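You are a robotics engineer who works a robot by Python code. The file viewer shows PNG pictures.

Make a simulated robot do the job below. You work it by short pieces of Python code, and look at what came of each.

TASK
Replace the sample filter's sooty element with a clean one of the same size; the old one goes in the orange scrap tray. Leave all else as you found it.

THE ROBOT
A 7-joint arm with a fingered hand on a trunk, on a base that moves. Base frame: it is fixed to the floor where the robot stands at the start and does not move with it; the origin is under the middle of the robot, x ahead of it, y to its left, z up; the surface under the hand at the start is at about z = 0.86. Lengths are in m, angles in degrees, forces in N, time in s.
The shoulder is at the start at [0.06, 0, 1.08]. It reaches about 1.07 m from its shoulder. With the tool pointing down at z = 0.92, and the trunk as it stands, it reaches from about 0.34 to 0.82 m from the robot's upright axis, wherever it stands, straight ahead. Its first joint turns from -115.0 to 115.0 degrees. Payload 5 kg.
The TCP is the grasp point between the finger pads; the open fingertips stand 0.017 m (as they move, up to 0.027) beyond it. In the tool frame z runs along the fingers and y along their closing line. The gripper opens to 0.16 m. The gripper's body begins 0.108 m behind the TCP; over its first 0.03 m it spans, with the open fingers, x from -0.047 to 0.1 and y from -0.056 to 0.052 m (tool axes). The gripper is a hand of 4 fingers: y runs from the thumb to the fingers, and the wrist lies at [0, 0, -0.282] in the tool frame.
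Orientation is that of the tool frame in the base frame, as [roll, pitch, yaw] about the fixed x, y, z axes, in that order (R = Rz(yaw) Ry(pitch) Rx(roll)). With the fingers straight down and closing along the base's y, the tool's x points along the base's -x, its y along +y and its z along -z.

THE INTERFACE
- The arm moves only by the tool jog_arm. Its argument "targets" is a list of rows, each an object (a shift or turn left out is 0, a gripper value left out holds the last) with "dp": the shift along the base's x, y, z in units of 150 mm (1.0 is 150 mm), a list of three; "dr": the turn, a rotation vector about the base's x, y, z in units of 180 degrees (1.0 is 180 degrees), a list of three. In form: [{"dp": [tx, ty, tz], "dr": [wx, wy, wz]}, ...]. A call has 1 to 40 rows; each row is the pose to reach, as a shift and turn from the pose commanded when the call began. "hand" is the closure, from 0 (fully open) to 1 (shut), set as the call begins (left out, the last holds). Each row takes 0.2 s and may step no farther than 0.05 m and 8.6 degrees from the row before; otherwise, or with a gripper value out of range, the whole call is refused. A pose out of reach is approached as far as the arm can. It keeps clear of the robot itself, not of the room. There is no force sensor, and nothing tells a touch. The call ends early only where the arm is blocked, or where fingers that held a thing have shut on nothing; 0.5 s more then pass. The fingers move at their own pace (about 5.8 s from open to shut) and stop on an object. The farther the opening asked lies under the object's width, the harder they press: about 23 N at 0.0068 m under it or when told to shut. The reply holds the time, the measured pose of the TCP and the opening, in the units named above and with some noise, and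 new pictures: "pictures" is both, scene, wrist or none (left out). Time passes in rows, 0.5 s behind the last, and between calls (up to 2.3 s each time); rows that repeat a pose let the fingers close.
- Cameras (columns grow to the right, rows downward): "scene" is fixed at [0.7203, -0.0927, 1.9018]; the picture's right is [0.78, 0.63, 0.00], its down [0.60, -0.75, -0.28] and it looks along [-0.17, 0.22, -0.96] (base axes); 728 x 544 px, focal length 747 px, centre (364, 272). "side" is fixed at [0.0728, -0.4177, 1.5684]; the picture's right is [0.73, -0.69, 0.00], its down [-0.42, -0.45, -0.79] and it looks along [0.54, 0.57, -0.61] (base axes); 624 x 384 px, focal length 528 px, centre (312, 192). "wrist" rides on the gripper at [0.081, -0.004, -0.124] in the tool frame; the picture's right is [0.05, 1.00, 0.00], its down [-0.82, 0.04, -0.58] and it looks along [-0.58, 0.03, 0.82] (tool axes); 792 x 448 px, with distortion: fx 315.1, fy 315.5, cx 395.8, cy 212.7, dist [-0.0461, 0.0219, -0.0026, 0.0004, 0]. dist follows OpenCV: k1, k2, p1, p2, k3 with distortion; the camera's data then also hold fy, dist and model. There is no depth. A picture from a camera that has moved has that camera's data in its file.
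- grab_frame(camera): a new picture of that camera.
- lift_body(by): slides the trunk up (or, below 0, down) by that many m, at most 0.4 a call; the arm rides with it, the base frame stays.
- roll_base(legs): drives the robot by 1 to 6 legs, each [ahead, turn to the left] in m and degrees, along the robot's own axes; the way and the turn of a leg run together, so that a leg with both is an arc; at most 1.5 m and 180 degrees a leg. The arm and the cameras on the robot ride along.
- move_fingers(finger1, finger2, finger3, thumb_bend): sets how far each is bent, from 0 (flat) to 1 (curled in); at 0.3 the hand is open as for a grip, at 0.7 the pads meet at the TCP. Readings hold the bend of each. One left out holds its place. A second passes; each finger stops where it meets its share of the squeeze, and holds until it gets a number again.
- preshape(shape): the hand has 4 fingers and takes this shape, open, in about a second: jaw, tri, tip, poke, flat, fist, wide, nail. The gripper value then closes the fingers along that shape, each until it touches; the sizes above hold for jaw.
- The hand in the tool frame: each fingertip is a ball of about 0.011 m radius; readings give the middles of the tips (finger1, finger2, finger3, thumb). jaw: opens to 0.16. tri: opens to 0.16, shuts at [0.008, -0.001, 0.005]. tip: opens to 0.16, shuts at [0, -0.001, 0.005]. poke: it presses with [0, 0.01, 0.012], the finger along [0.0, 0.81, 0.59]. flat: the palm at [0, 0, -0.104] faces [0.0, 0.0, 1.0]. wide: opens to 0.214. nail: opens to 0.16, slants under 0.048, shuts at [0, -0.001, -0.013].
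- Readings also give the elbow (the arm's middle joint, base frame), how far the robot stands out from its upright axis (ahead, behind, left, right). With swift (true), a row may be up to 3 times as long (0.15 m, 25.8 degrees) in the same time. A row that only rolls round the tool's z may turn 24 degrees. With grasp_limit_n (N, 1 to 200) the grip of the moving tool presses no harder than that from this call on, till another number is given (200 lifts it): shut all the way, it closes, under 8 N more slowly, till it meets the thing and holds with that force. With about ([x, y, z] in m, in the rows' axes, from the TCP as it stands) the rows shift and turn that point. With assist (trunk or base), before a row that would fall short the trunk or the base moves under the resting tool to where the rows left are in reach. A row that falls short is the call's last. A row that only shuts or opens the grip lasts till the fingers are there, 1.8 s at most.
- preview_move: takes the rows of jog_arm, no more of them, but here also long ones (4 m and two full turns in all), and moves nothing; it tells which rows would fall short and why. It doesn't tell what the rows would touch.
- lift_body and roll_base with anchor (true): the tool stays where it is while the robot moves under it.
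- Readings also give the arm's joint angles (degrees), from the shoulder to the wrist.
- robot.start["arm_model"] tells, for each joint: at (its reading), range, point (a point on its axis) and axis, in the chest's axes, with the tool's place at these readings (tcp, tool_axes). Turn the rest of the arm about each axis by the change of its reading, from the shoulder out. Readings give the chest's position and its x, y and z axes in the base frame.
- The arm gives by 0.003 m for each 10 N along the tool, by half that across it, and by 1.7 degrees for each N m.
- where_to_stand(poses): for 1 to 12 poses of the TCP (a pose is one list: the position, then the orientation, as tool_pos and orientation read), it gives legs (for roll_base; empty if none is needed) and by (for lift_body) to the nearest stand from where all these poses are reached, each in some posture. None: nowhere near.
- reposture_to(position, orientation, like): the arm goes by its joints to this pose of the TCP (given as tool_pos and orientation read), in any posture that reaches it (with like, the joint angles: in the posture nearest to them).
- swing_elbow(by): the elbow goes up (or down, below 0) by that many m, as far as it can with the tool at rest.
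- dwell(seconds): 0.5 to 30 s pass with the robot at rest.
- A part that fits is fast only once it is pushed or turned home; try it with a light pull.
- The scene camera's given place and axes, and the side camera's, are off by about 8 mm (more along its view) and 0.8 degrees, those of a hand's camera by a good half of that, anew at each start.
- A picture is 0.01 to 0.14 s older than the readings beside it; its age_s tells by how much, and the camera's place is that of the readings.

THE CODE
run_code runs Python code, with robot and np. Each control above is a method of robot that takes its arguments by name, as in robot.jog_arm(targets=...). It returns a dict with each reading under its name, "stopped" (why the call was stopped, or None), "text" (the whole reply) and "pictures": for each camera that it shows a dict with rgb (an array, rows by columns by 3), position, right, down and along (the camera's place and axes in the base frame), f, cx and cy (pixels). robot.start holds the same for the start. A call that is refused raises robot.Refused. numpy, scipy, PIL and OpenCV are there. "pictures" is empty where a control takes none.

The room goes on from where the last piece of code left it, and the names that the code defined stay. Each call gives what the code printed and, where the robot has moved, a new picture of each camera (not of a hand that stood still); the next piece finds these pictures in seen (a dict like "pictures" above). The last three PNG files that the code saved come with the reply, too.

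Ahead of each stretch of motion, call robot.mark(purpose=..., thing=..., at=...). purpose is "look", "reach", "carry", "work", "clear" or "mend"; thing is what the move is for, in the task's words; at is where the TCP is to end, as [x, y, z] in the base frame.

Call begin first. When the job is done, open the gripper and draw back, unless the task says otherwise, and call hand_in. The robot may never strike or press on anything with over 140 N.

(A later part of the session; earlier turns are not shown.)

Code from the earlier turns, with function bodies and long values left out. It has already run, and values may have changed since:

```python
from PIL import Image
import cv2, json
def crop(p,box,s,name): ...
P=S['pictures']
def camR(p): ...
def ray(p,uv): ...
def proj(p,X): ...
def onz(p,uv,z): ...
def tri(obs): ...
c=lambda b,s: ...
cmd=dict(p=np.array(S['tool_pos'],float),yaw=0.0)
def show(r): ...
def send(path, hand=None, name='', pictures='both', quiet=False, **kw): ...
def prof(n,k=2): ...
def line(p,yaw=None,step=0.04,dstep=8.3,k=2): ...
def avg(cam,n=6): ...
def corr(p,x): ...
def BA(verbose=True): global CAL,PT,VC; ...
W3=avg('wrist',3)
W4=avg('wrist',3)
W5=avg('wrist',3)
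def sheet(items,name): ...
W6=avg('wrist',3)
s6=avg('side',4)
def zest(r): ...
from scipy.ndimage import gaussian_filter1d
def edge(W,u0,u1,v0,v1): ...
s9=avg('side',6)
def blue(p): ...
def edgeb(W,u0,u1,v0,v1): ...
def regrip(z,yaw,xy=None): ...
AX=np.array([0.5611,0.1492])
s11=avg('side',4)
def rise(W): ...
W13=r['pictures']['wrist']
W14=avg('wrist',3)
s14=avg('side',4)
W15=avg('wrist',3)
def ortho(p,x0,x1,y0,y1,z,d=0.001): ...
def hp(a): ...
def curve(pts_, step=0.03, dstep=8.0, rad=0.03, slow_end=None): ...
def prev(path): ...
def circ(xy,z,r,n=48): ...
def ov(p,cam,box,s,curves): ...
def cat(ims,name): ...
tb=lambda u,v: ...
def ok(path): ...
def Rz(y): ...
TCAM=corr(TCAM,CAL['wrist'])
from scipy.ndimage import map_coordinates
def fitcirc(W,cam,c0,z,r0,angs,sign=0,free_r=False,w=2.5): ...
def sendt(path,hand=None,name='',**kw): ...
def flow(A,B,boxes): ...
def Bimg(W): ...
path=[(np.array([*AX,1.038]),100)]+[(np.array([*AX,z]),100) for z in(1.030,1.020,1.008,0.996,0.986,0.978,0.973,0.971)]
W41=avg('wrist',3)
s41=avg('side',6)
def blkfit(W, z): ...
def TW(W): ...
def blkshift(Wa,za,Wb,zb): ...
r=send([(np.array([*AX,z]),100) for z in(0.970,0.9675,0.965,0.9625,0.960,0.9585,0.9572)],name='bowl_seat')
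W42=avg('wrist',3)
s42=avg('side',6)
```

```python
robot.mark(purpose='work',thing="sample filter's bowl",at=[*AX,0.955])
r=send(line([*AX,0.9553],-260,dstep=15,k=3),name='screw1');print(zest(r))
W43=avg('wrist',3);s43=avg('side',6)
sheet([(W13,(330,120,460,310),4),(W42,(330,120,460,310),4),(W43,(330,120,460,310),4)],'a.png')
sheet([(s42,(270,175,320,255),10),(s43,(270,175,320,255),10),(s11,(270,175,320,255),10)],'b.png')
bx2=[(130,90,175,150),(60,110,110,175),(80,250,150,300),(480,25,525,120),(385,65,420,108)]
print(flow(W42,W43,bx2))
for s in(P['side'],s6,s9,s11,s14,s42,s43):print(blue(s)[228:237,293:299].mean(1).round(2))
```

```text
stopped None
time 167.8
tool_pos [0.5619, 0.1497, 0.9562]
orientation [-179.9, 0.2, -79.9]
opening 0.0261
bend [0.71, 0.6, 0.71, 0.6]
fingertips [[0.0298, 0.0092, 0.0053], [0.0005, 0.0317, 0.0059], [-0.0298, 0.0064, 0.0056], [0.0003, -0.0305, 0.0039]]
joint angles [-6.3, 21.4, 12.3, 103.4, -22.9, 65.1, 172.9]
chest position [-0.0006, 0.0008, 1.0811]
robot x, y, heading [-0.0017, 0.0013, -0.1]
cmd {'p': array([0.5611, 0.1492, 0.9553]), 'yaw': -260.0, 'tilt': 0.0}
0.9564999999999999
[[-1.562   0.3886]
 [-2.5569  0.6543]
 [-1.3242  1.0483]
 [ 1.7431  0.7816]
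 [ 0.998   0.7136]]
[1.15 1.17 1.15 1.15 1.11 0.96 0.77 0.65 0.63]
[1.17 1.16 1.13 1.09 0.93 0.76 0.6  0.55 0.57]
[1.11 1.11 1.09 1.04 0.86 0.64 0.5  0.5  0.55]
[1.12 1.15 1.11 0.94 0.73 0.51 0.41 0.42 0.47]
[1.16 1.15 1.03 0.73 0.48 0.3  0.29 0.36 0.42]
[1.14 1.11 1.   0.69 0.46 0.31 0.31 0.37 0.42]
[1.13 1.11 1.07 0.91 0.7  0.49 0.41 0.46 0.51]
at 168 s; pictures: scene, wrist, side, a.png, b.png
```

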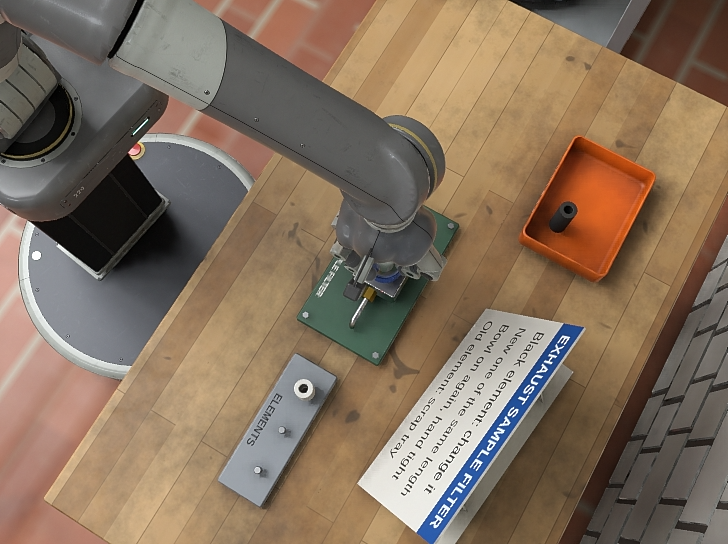

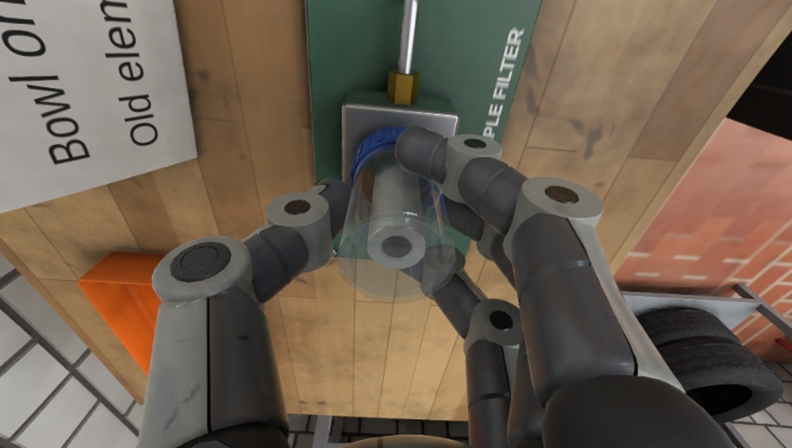

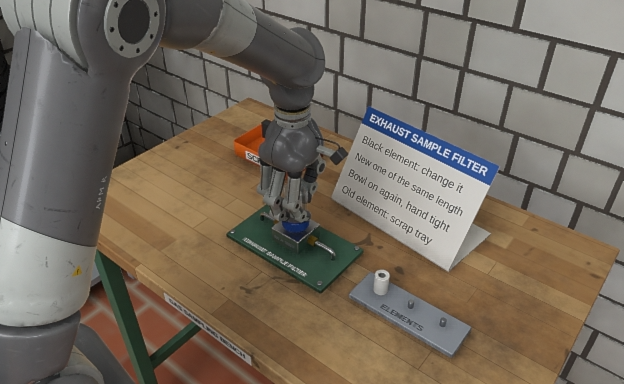

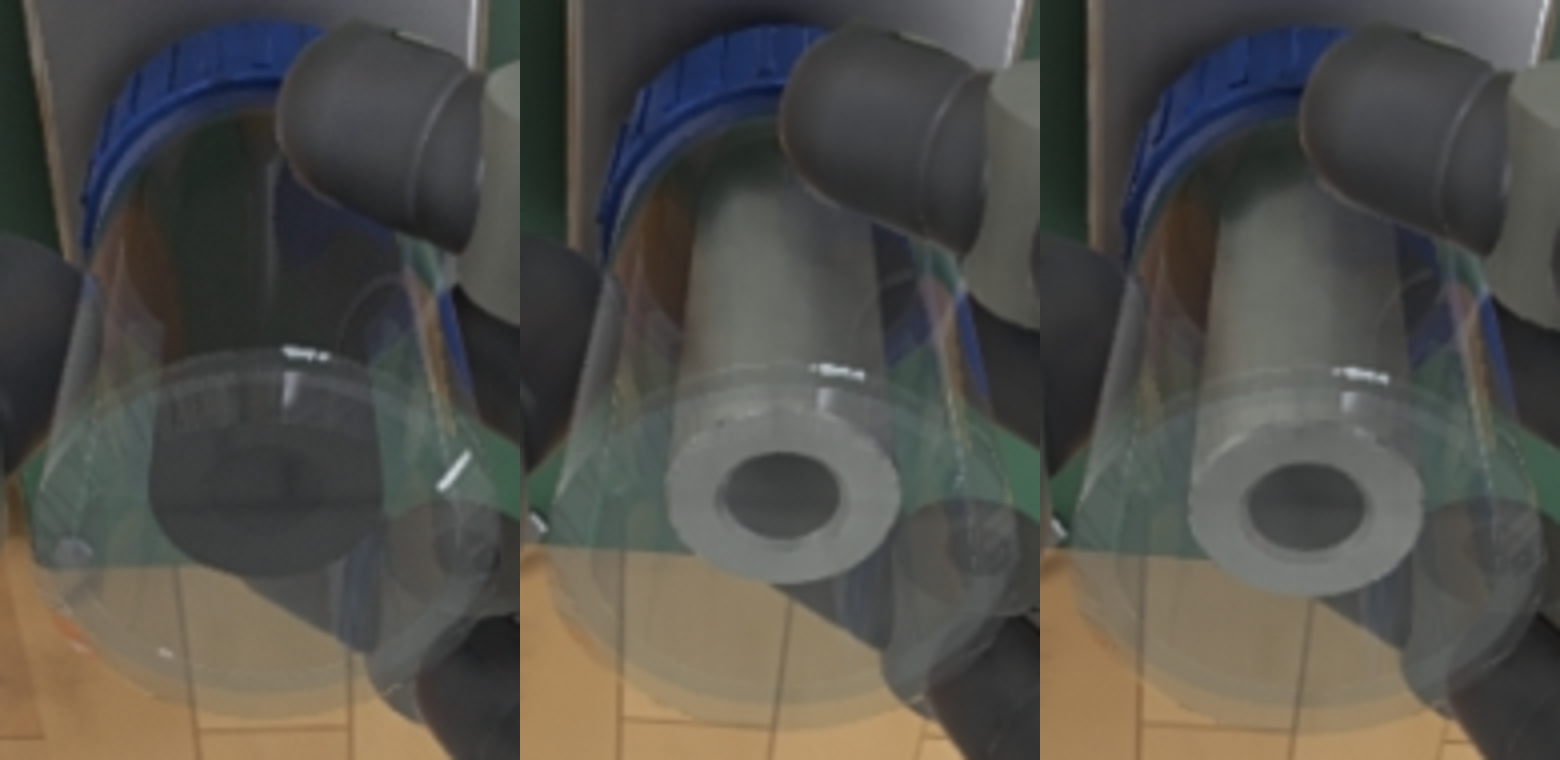

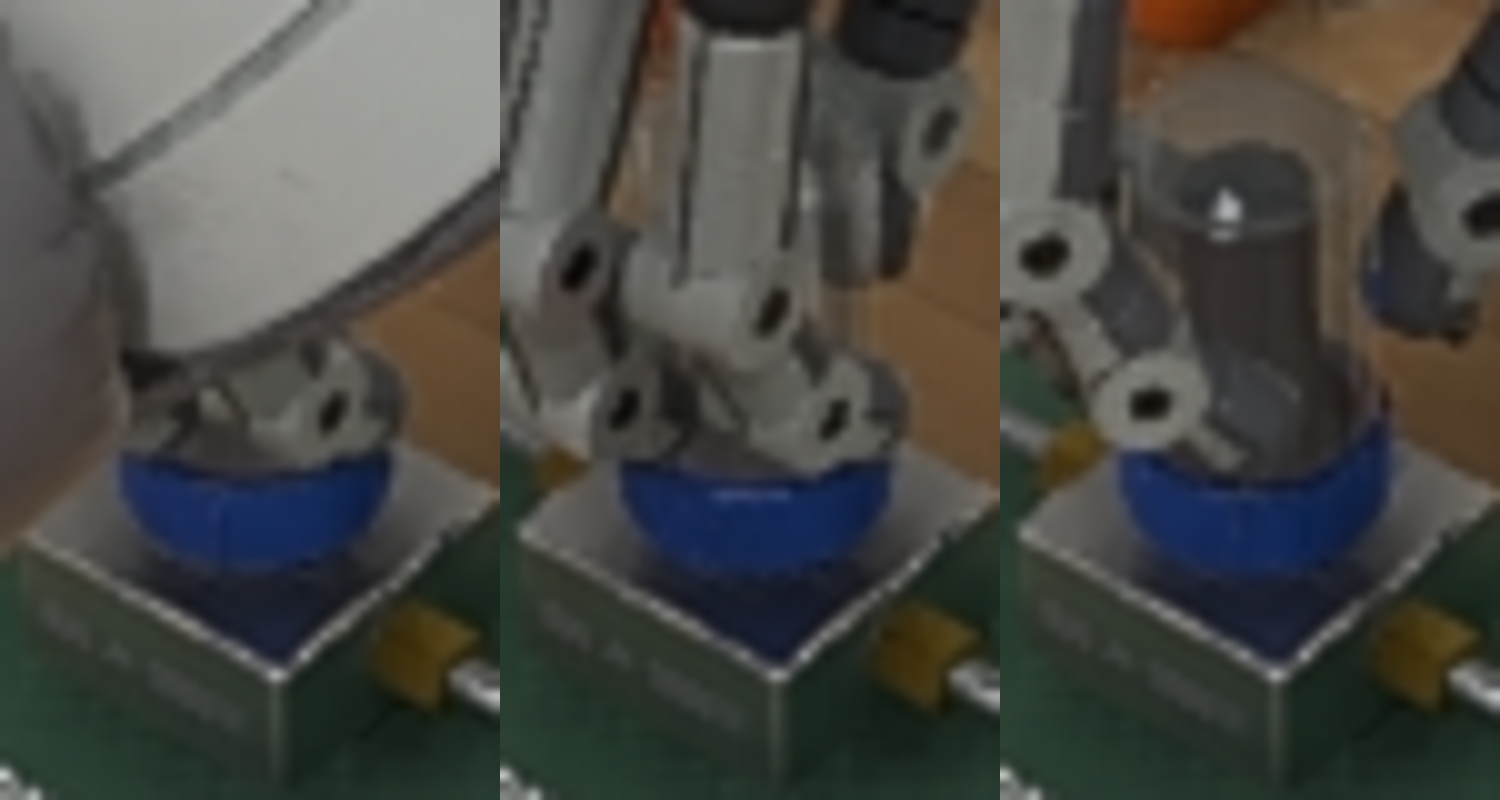

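```python
turned=360
for k,z in enumerate((0.957,0.9555)):
    y0=108 if ok(line([*AX,z],108,dstep=22)) else 100
    r=regrip(z,y0)
    y1=-268 if ok(line([*AX,z-0.002],-268,dstep=16,k=3)) else -260
    r=send(line([*AX,z-0.0022],y1,dstep=16,k=3),name='screw%d'%(k+2));turned+=y0-y1;print(zest(r),turned)
    s=avg('side',4);print(blue(s)[228:237,293:299].mean(1).round(2))
    if r['stopped']:break
W44=avg('wrist',3)
sheet([(W43,(330,120,460,310),4),(W44,(330,120,460,310),4),(s,(270,175,320,255),10)],'a.png')
```

```text
every row is in reach
fingertips at the last pose, as now bent (base frame): [[0.561, 0.117, 0.952], [0.53, 0.138, 0.951], [0.546, 0.175, 0.951], [0.59, 0.158, 0.953]]
stopped None
time 176.5
tool_pos [0.5609, 0.1496, 0.9563]
orientation [-180.0, 0.4, -71.6]
opening 0.0283
bend [0.71, 0.6, 0.7, 0.59]
fingertips [[0.03, 0.0099, 0.0055], [0.0003, 0.0309, 0.0062], [-0.0304, 0.0102, 0.0062], [-0.0005, -0.0332, 0.0039]]
joint angles [35.5, 42.1, 71.8, 103.5, -65.8, 79.9, -170.8]
chest position [-0.0002, 0.0006, 1.0807]
robot x, y, heading [-0.0017, 0.0013, -0.1]
cmd {'p': array([0.5611, 0.1492, 0.957 ]), 'yaw': 108.0, 'tilt': 0.0}
every row is in reach
fingertips at the last pose, as now bent (base frame): [[0.553, 0.118, 0.95], [0.53, 0.147, 0.949], [0.549, 0.178, 0.949], [0.594, 0.15, 0.951]]
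stopped None
time 182.5
tool_pos [0.5619, 0.1481, 0.9551]
orientation [179.9, 0.1, -88.1]
opening 0.0276
bend [0.71, 0.6, 0.71, 0.6]
fingertips [[0.0297, 0.0086, 0.0062], [0.0003, 0.0309, 0.0062], [-0.0304, 0.0085, 0.0061], [-0.0003, -0.0317, 0.003]]
joint angles [-25.3, 21.5, -10.7, 103.4, -12.9, 65.2, 172.9]
chest position [-0.0002, 0.0006, 1.0806]
robot x, y, heading [-0.0017, 0.0013, -0.1]
cmd {'p': array([0.5611, 0.1492, 0.9548]), 'yaw': -268.0, 'tilt': 0.0}
0.9542499999999998 736
[1.14 1.13 1.13 1.08 0.91 0.76 0.61 0.59 0.64]
every row is in reach
fingertips at the last pose, as now bent (base frame): [[0.561, 0.117, 0.949], [0.531, 0.139, 0.949], [0.543, 0.174, 0.949], [0.591, 0.158, 0.952]]
stopped None
time 192.2
tool_pos [0.5613, 0.149, 0.9536]
orientation [179.8, 0.0, -71.9]
opening 0.0259
bend [0.72, 0.6, 0.7, 0.6]
fingertips [[0.0297, 0.0035, 0.0062], [-0.0004, 0.0308, 0.0061], [-0.0303, 0.0101, 0.0073], [-0.0001, -0.0333, 0.0039]]
joint angles [33.1, 38.6, 67.0, 103.5, -60.8, 77.0, -172.5]
chest position [0.0009, 0.0003, 1.0811]
robot x, y, heading [-0.0017, 0.0013, -0.1]
cmd {'p': array([0.5611, 0.1492, 0.9555]), 'yaw': 108.0, 'tilt': 0.0}
every row is in reach
fingertips at the last pose, as now bent (base frame): [[0.559, 0.118, 0.947], [0.53, 0.147, 0.947], [0.549, 0.178, 0.947], [0.594, 0.15, 0.949]]
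stopped None
time 197.9
tool_pos [0.5628, 0.1491, 0.9528]
orientation [179.7, 0.2, -87.8]
opening 0.0254
bend [0.72, 0.59, 0.7, 0.6]
fingertips [[0.0297, 0.0035, 0.0062], [0.0002, 0.0316, 0.0063], [-0.03, 0.0087, 0.006], [-0.0002, -0.0317, 0.0037]]
joint angles [-24.6, 21.8, -10.1, 103.3, -12.9, 65.1, 172.5]
chest position [-0.0009, 0.0018, 1.082]
robot x, y, heading [-0.0017, 0.0013, -0.1]
cmd {'p': array([0.5611, 0.1492, 0.9533]), 'yaw': -268.0, 'tilt': 0.0}
0.95275 1112
[1.17 1.15 1.16 1.13 1.03 0.88 0.74 0.64 0.65]
at 198 s; pictures: scene, wrist, side, a.png
```

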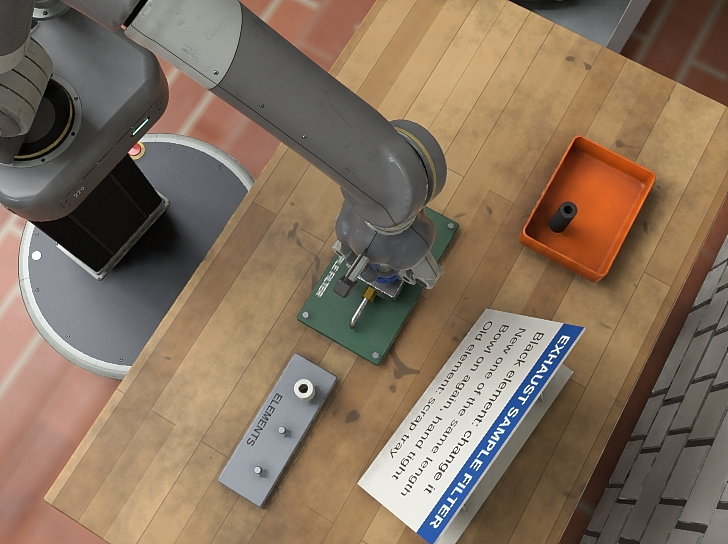

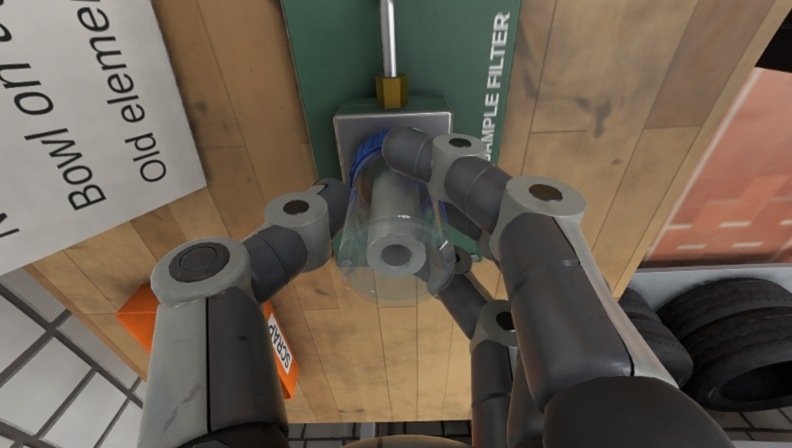

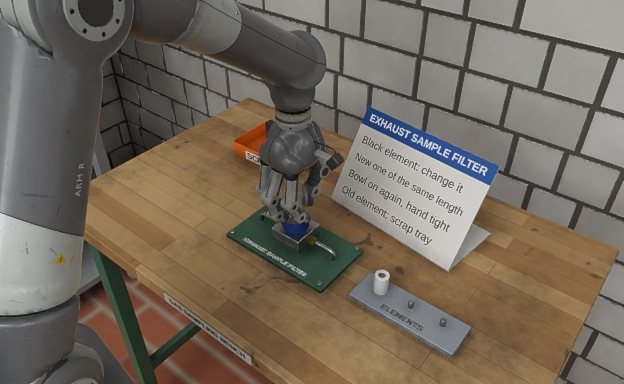

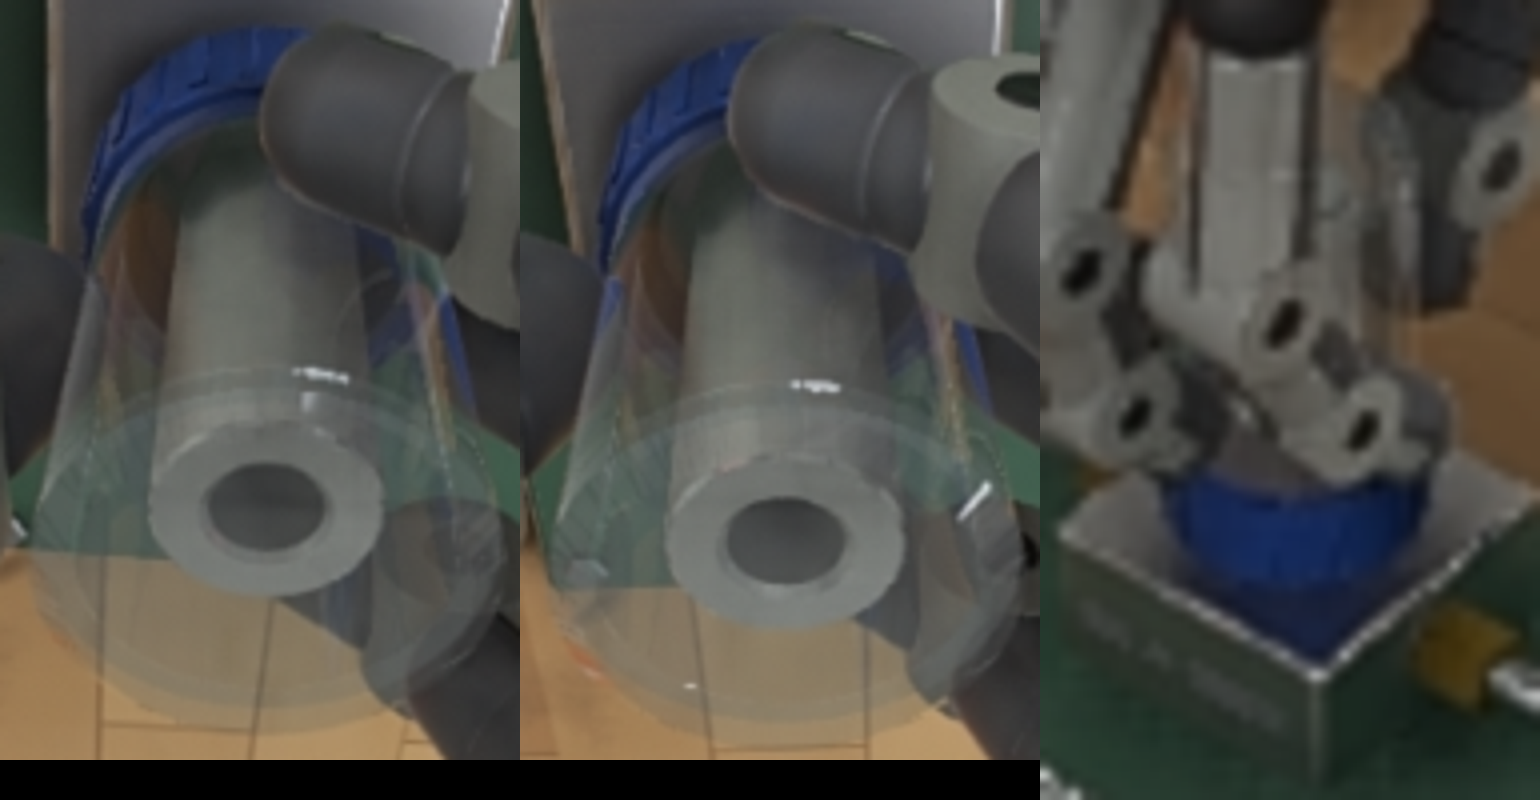

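```python
cmd['p']=cmd['p']+np.array([0,-0.0007,-0.0008])
r=regrip(0.954,108);W45=avg('wrist',3)
r=send(line([*AX,0.9525],-185,dstep=15,k=3),name='screw4');print(zest(r));turned+=293
W46=avg('wrist',3);s46=avg('side',6)
sheet([(W3,(330,120,460,310),4),(W45,(330,120,460,310),4),(W46,(330,120,460,310),4)],'a.png')
sheet([(P['side'],(270,175,320,255),10),(s46,(270,175,320,255),10)],'b.png')
```

```text
stopped None
time 206.9
tool_pos [0.561, 0.1496, 0.9541]
orientation [179.9, 0.2, -71.9]
opening 0.0263
bend [0.7, 0.6, 0.72, 0.6]
fingertips [[0.0304, 0.01, 0.0056], [0.0002, 0.0314, 0.0055], [-0.03, 0.0058, 0.0042], [-0.0003, -0.031, 0.004]]
joint angles [32.5, 38.5, 66.5, 103.3, -60.4, 76.8, -172.5]
chest position [-0.0007, 0.0015, 1.0819]
robot x, y, heading [-0.0017, 0.0013, -0.1]
cmd {'p': array([0.5611, 0.1492, 0.954 ]), 'yaw': 108.0, 'tilt': 0.0}
stopped None
time 211.9
tool_pos [0.5604, 0.1493, 0.9528]
orientation [179.8, 0.4, -5.1]
opening 0.0256
bend [0.7, 0.6, 0.72, 0.6]
fingertips [[0.0304, 0.01, 0.0056], [-0.0007, 0.0311, 0.0065], [-0.0305, 0.006, 0.0058], [-0.0003, -0.031, 0.004]]
joint angles [-4.7, 22.1, 14.6, 103.2, -24.4, 65.6, 99.2]
chest position [-0.0001, 0.0009, 1.0806]
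robot x, y, heading [-0.0017, 0.0013, -0.1]
cmd {'p': array([0.5611, 0.1492, 0.9525]), 'yaw': -185.0, 'tilt': 0.0}
0.9523999999999999
at 212 s; pictures: scene, wrist, side, a.png, b.png
```

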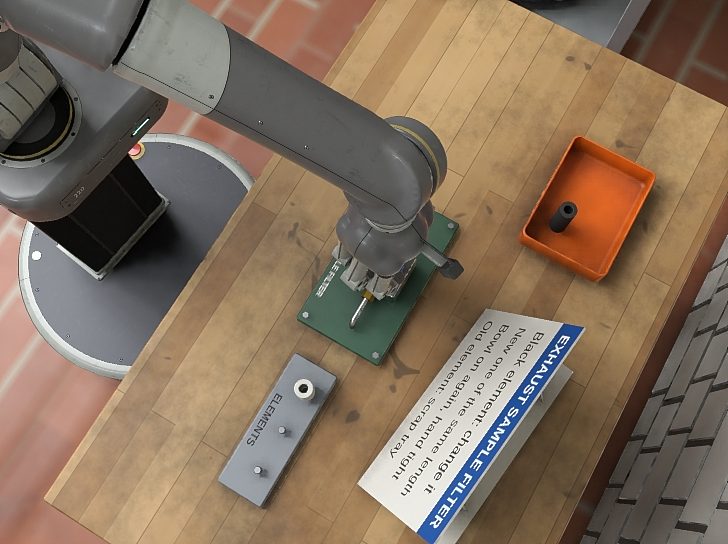

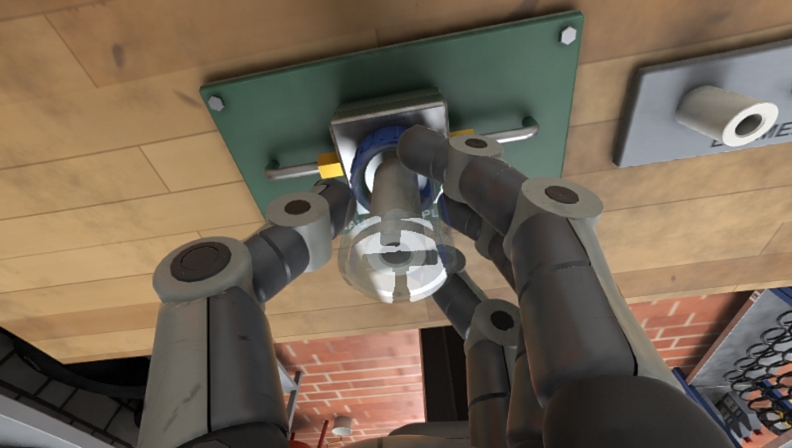

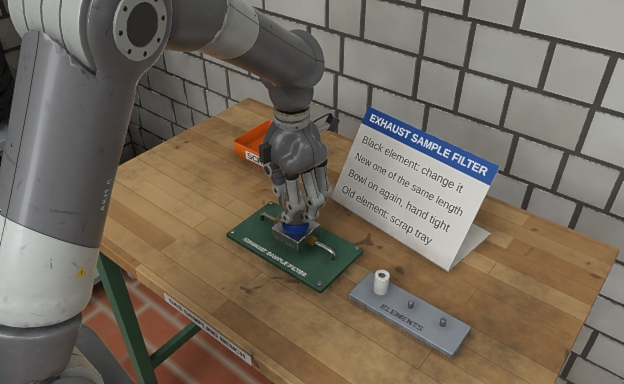

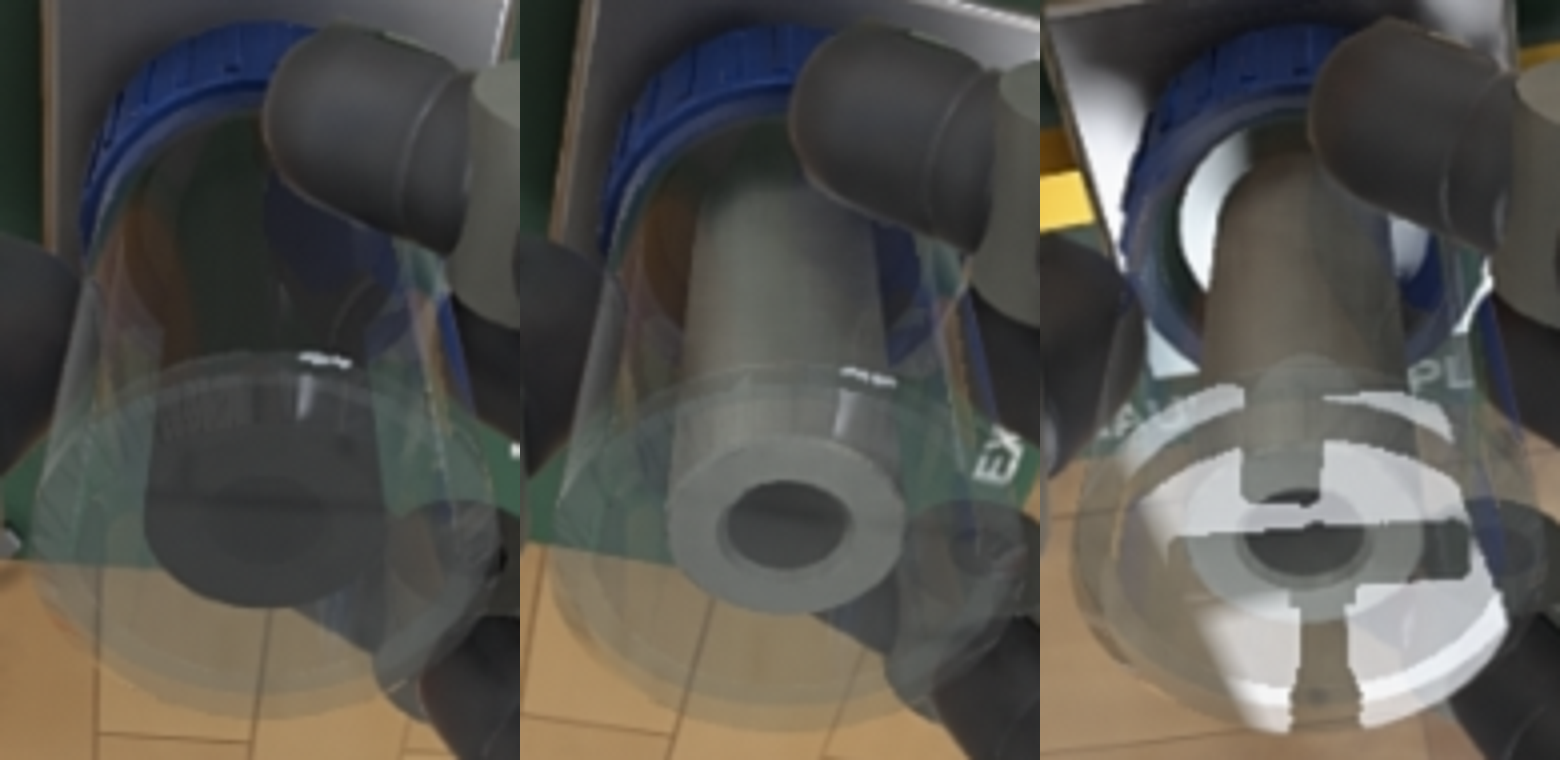

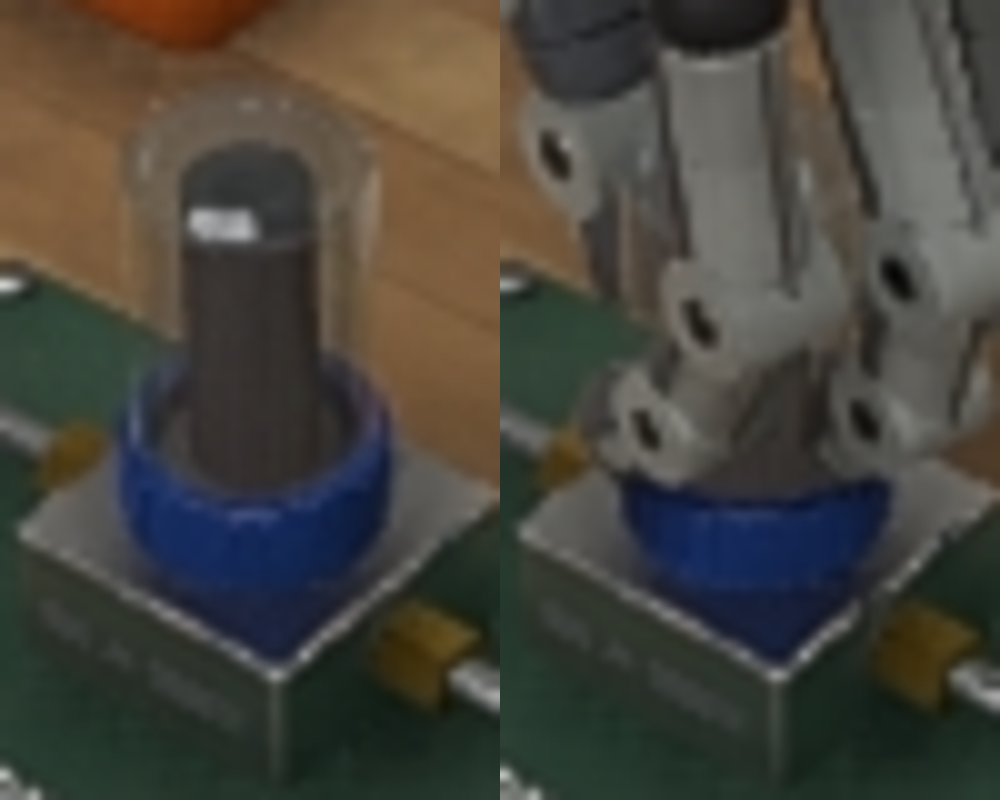

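```python
ANG=np.arange(-62,8,0.5)
def unwrap(W,zb=0.047):
    c0=fitcirc(Bimg(W),TCAM,[0,0],zb,0.025,range(-75,6,5),-1,w=4)[0]-[0,0.0007]
    a,z=np.meshgrid(np.radians(ANG),np.arange(zb-0.018,zb,0.0005))
    uv=proj(TCAM,np.c_[(c0[0]+0.025*np.cos(a)).ravel(),(c0[1]+0.025*np.sin(a)).ravel(),z.ravel()])-0.5
    return map_coordinates(W['rgb'].astype(float).sum(2),[uv[:,1],uv[:,0]],order=3).reshape(a.shape)
def ribs(W):
    p=np.log(unwrap(W)[6:28].mean(0));p=p-gaussian_filter1d(p,10,mode='nearest');return p/p.std()
def slip(A,B):
    a,b=ribs(A),ribs(B);ks=np.arange(-16,17);cs=[np.corrcoef(a[16:-16],b[16+k:len(b)-16+k])[0,1] for k in ks];return ks[np.argmax(cs)]*0.5,round(max(cs),2)
def ribsheet(Ws,name):
    U=[unwrap(W) for W in Ws];U=np.vstack([np.clip((u/np.median(u)-1)*300+128,0,255) for u in U]);Image.fromarray(U.astype(np.uint8)).resize((U.shape[1]*6,U.shape[0]*3),Image.BICUBIC).save(name)
ribsheet([W3,W4,W5,W6,W42,W43,W45,W46],'a.png')
print(slip(W3,W4),slip(W3,W6),slip(W42,W43),slip(W45,W46))
```

```text
(np.float64(3.5), np.float64(0.91)) (np.float64(6.0), np.float64(0.92)) (np.float64(3.0), np.float64(0.88)) (np.float64(-2.5), np.float64(0.71))
at 212 s; pictures: a.png
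```

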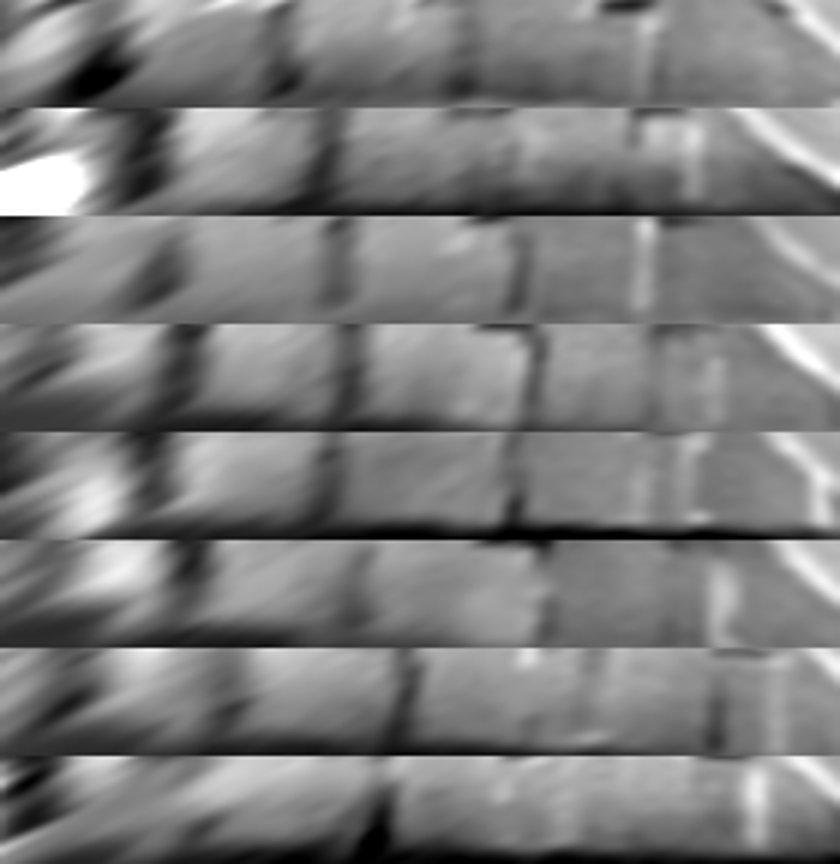

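```python
Ws=[W46]
for i in range(11):
    y=cmd['yaw']
    r=send([(np.array([*AX,0.9523]),y-3.5),(np.array([*AX,0.9523]),y-7)],name='tighten',quiet=True,pictures='wrist')
    W=avg('wrist',2);sl=slip(Ws[-1],W);Ws.append(W);turned+=7
    lag=(r['orientation'][2]-(cmd['yaw']+180)+180)%360-180
    print(cmd['yaw'],turned,'lag',round(lag,2),'slip',sl,r['tool_pos'],r['orientation'],[f[1] for f in r['fingertips']])
    if r['stopped'] or lag>1.2 or abs(sl[0])>=4:break
ribsheet(Ws,'a.png')
```

```text
-192.0 1412 lag 0.0 slip (np.float64(0.0), np.float64(0.9)) [0.5606, 0.1493, 0.9528] [179.8, 0.4, -12.0] [0.01, 0.0311, 0.006, -0.031]
-199.0 1419 lag 0.3 slip (np.float64(0.0), np.float64(0.61)) [0.5606, 0.1493, 0.9528] [179.9, 0.2, -18.7] [0.01, 0.0311, 0.006, -0.031]
-206.0 1426 lag 0.5 slip (np.float64(0.5), np.float64(0.35)) [0.5607, 0.1493, 0.9528] [179.8, 0.3, -25.5] [0.01, 0.0311, 0.006, -0.031]
-213.0 1433 lag 0.6 slip (np.float64(-2.0), np.float64(0.85)) [0.5608, 0.1494, 0.9527] [179.9, 0.3, -32.4] [0.01, 0.0311, 0.006, -0.031]
-220.0 1440 lag 0.6 slip (np.float64(2.5), np.float64(0.7)) [0.5611, 0.1491, 0.9513] [-179.8, 0.2, -39.4] [0.01, 0.0311, 0.0069, -0.031]
-227.0 1447 lag 1.1 slip (np.float64(0.0), np.float64(0.82)) [0.5613, 0.1492, 0.9512] [179.8, 0.2, -45.9] [0.01, 0.0311, 0.0071, -0.031]
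-234.0 1454 lag 1.8 slip (np.float64(-8.0), np.float64(0.81)) [0.5616, 0.1493, 0.9513] [179.9, 0.3, -52.2] [0.0101, 0.0311, 0.0076, -0.031]
at 217 s; pictures: scene, wrist, side, a.png
```

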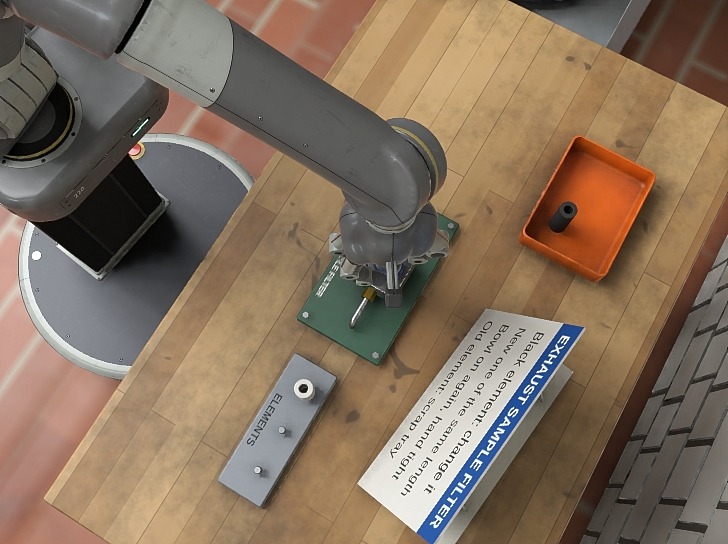

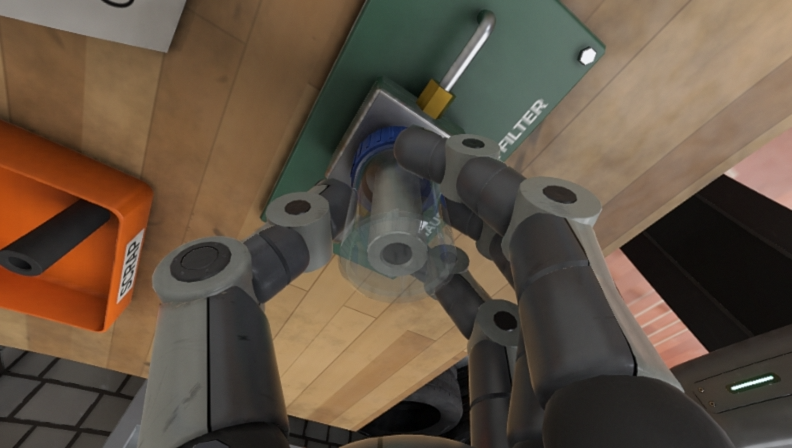

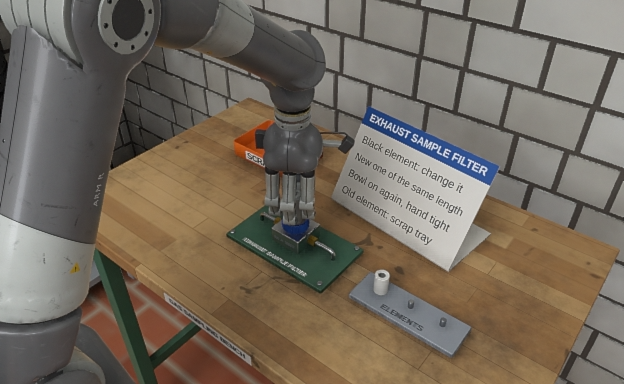

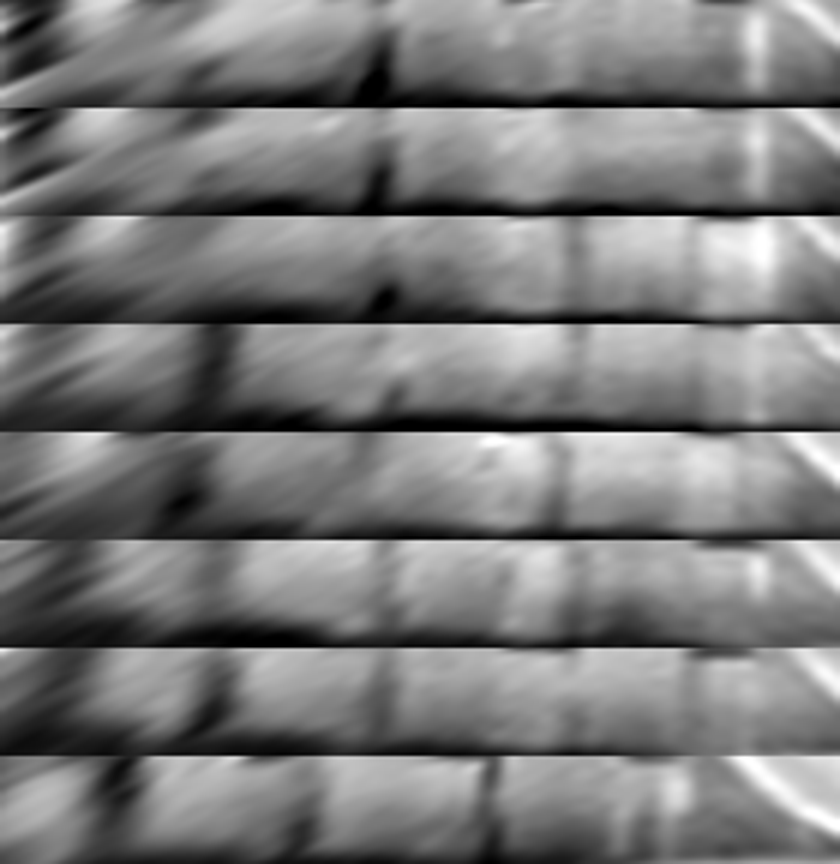

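```python
r=send([(np.array([*AX,0.954]),-233.2),(np.array([*AX,0.956]),-233)],name='pulltest',pictures='wrist');print(zest(r))
W47=r['pictures']['wrist']
held=0.956-zest(r)>0.002
if held:
    robot.mark(purpose='clear',thing="sample filter's bowl",at=[0.50,0.0,1.12])
    r=send([(np.array([*AX,0.9535]),-233)]*3,hand=0.52,name='release_bowl',pictures='wrist')
    W48=avg('wrist',3)
    if r['opening']>0.06 and not r['stopped']:
        path=curve([[*AX,1.09,-233],[0.50,0.0,1.12,-233]],step=0.03,rad=0.05)
        if ok(path): r=send(path,name='retreat')
    s49=avg('side',8);c49=avg('scene',6)
    sheet([(W3,(330,120,460,310),4),(W47,(330,120,460,310),4),(W48,(330,120,460,310),4)],'a.png')
    sheet([(P['side'],(270,175,320,255),10),(s49,(270,175,320,255),10)],'b.png')
    sheet([(P['scene'],(345,220,425,305),8),(c49,(345,220,425,305),8)],'c.png')
    for s in(P['side'],s49):print(blue(s)[228:237,293:299].mean(1).round(2))
```

```text
stopped None
time 217.2
tool_pos [0.5616, 0.1492, 0.9517]
orientation [180.0, 0.3, -51.6]
opening 0.0251
bend [0.71, 0.59, 0.71, 0.6]
fingertips [[0.0293, 0.0101, 0.0062], [-0.0007, 0.0311, 0.0065], [-0.03, 0.0076, 0.0065], [-0.0003, -0.031, 0.004]]
joint angles [-10.5, 21.5, 7.3, 103.3, -20.6, 65.1, 142.8]
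chest position [0.0008, 0.001, 1.081]
robot x, y, heading [-0.0017, 0.0013, -0.1]
cmd {'p': array([0.5611, 0.1492, 0.956 ]), 'yaw': -233.0, 'tilt': 0.0}
0.952
stopped None
time 218.3
tool_pos [0.5607, 0.149, 0.9533]
orientation [-179.8, 0.3, -52.9]
opening 0.0717
bend [0.56, 0.49, 0.56, 0.51]
fingertips [[0.0303, 0.0385, 0.0059], [0.0, 0.052, 0.0065], [-0.0298, 0.0386, 0.0062], [0.0005, -0.0523, 0.0047]]
joint angles [-10.5, 21.2, 7.1, 103.6, -20.3, 64.7, 144.0]
chest position [0.0002, 0.0, 1.0805]
robot x, y, heading [-0.0017, 0.0013, -0.1]
cmd {'p': array([0.5611, 0.1492, 0.9535]), 'yaw': -233.0, 'tilt': 0.0}
every row is in reach
fingertips at the last pose, as now bent (base frame): [[0.487, -0.048, 1.114], [0.458, -0.032, 1.113], [0.451, 0.001, 1.115], [0.541, 0.031, 1.116]]
stopped None
time 221.4
tool_pos [0.5, 0.0011, 1.1208]
orientation [-180.0, 0.2, -52.9]
opening 0.0768
bend [0.51, 0.51, 0.51, 0.51]
fingertips [[0.03, 0.0491, 0.0057], [-0.0006, 0.0484, 0.006], [-0.0297, 0.0493, 0.0062], [0.0001, -0.0507, 0.0041]]
joint angles [-0.9, 1.7, -1.0, 103.3, -26.2, 89.5, 116.3]
chest position [0.0002, 0.0, 1.0804]
robot x, y, heading [-0.0017, 0.0013, -0.1]
cmd {'p': array([0.5 , 0.  , 1.12]), 'yaw': -233.0, 'tilt': 0.0}
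[1.15 1.17 1.15 1.15 1.11 0.96 0.77 0.65 0.63]
[1.17 1.16 1.18 1.17 1.13 0.97 0.83 0.7  0.67]
at 221 s; pictures: scene, wrist, side, a.png, b.png, c.png
```

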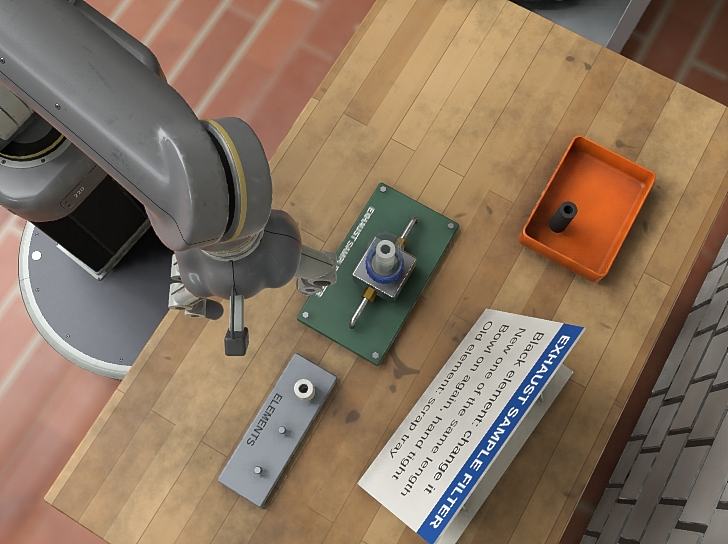

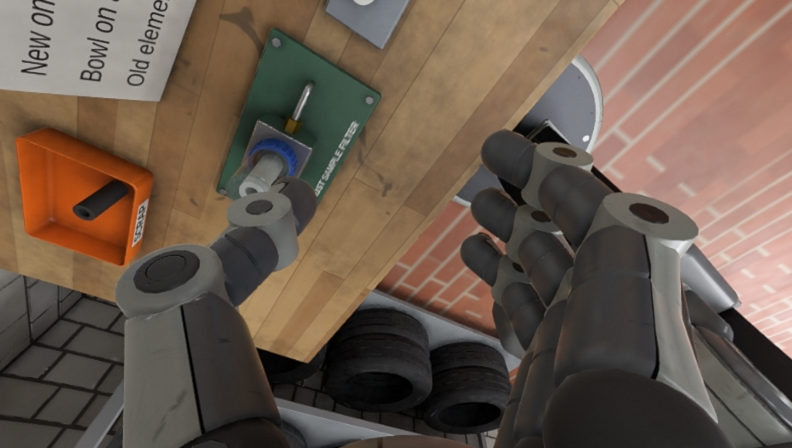

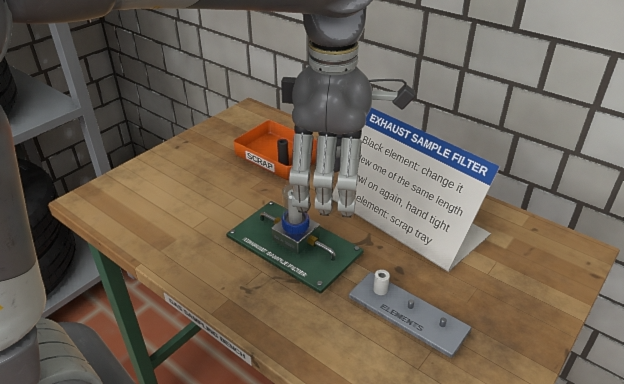

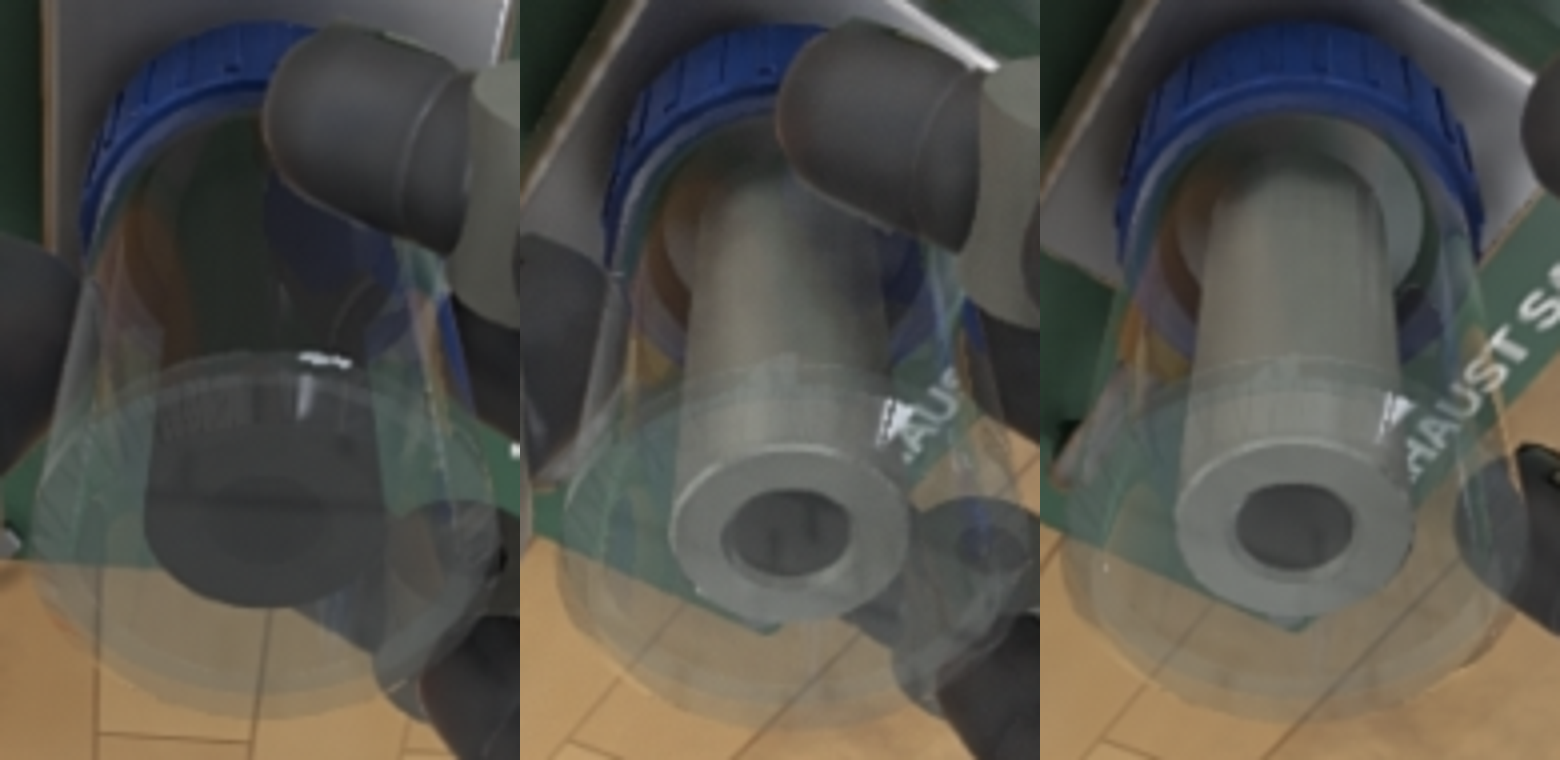

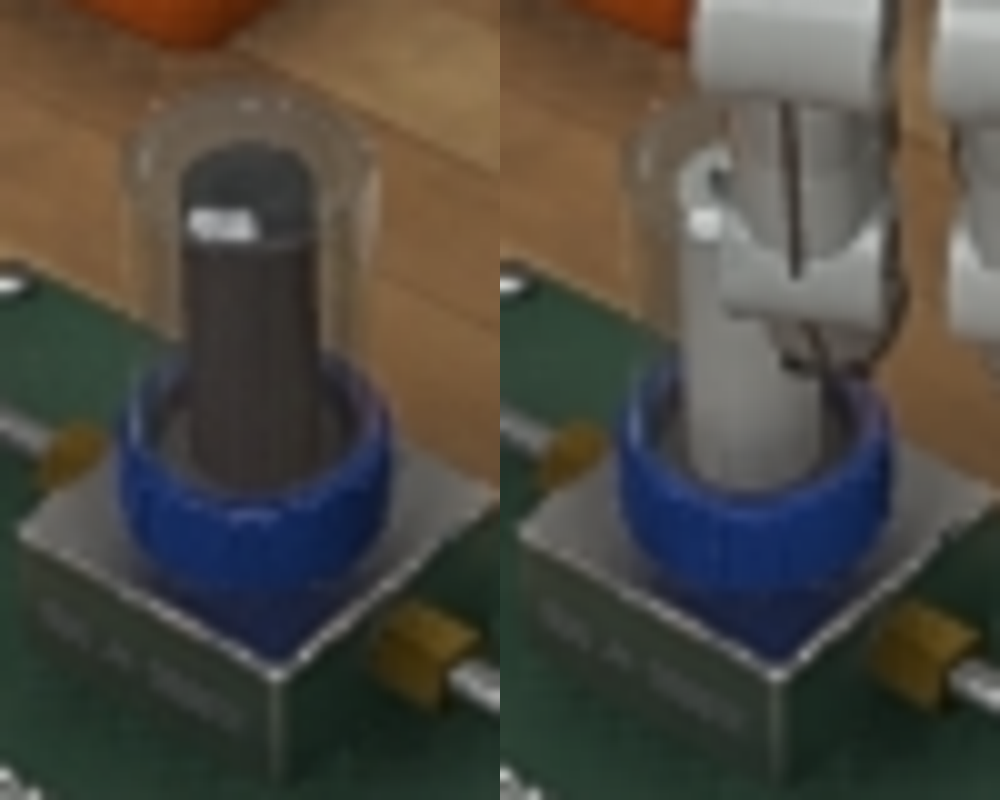

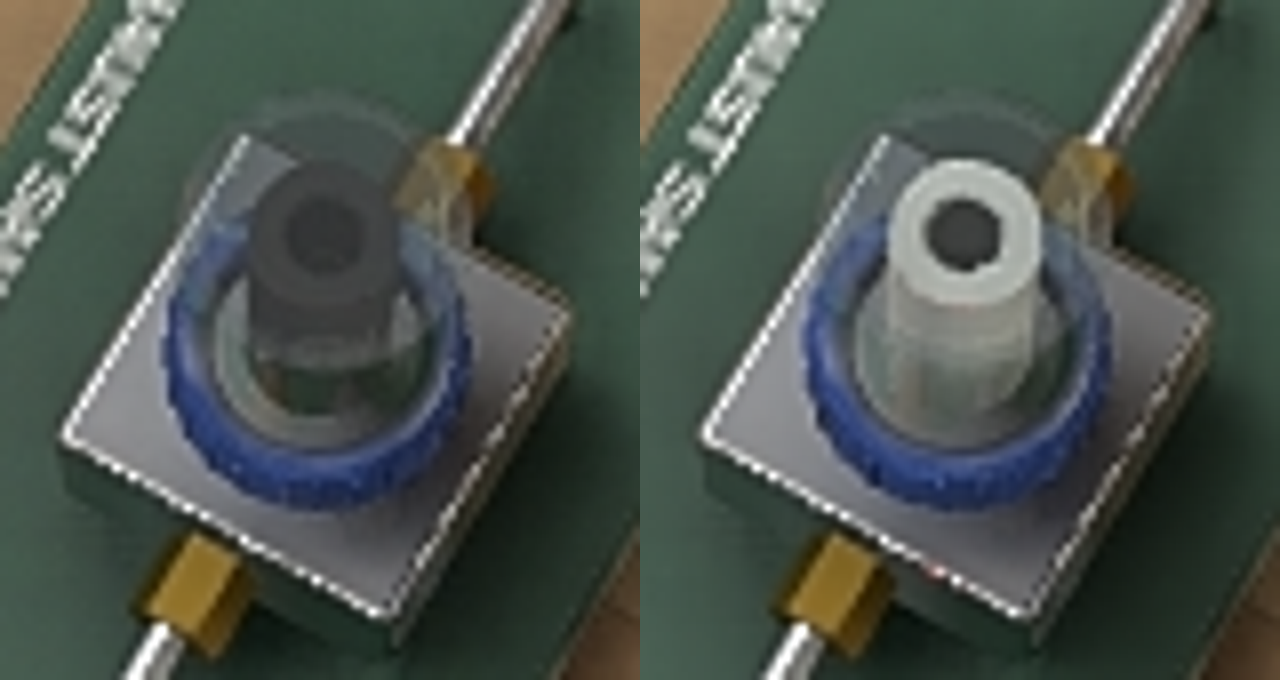

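Request:
hand_in()

```text
Handed in.
```

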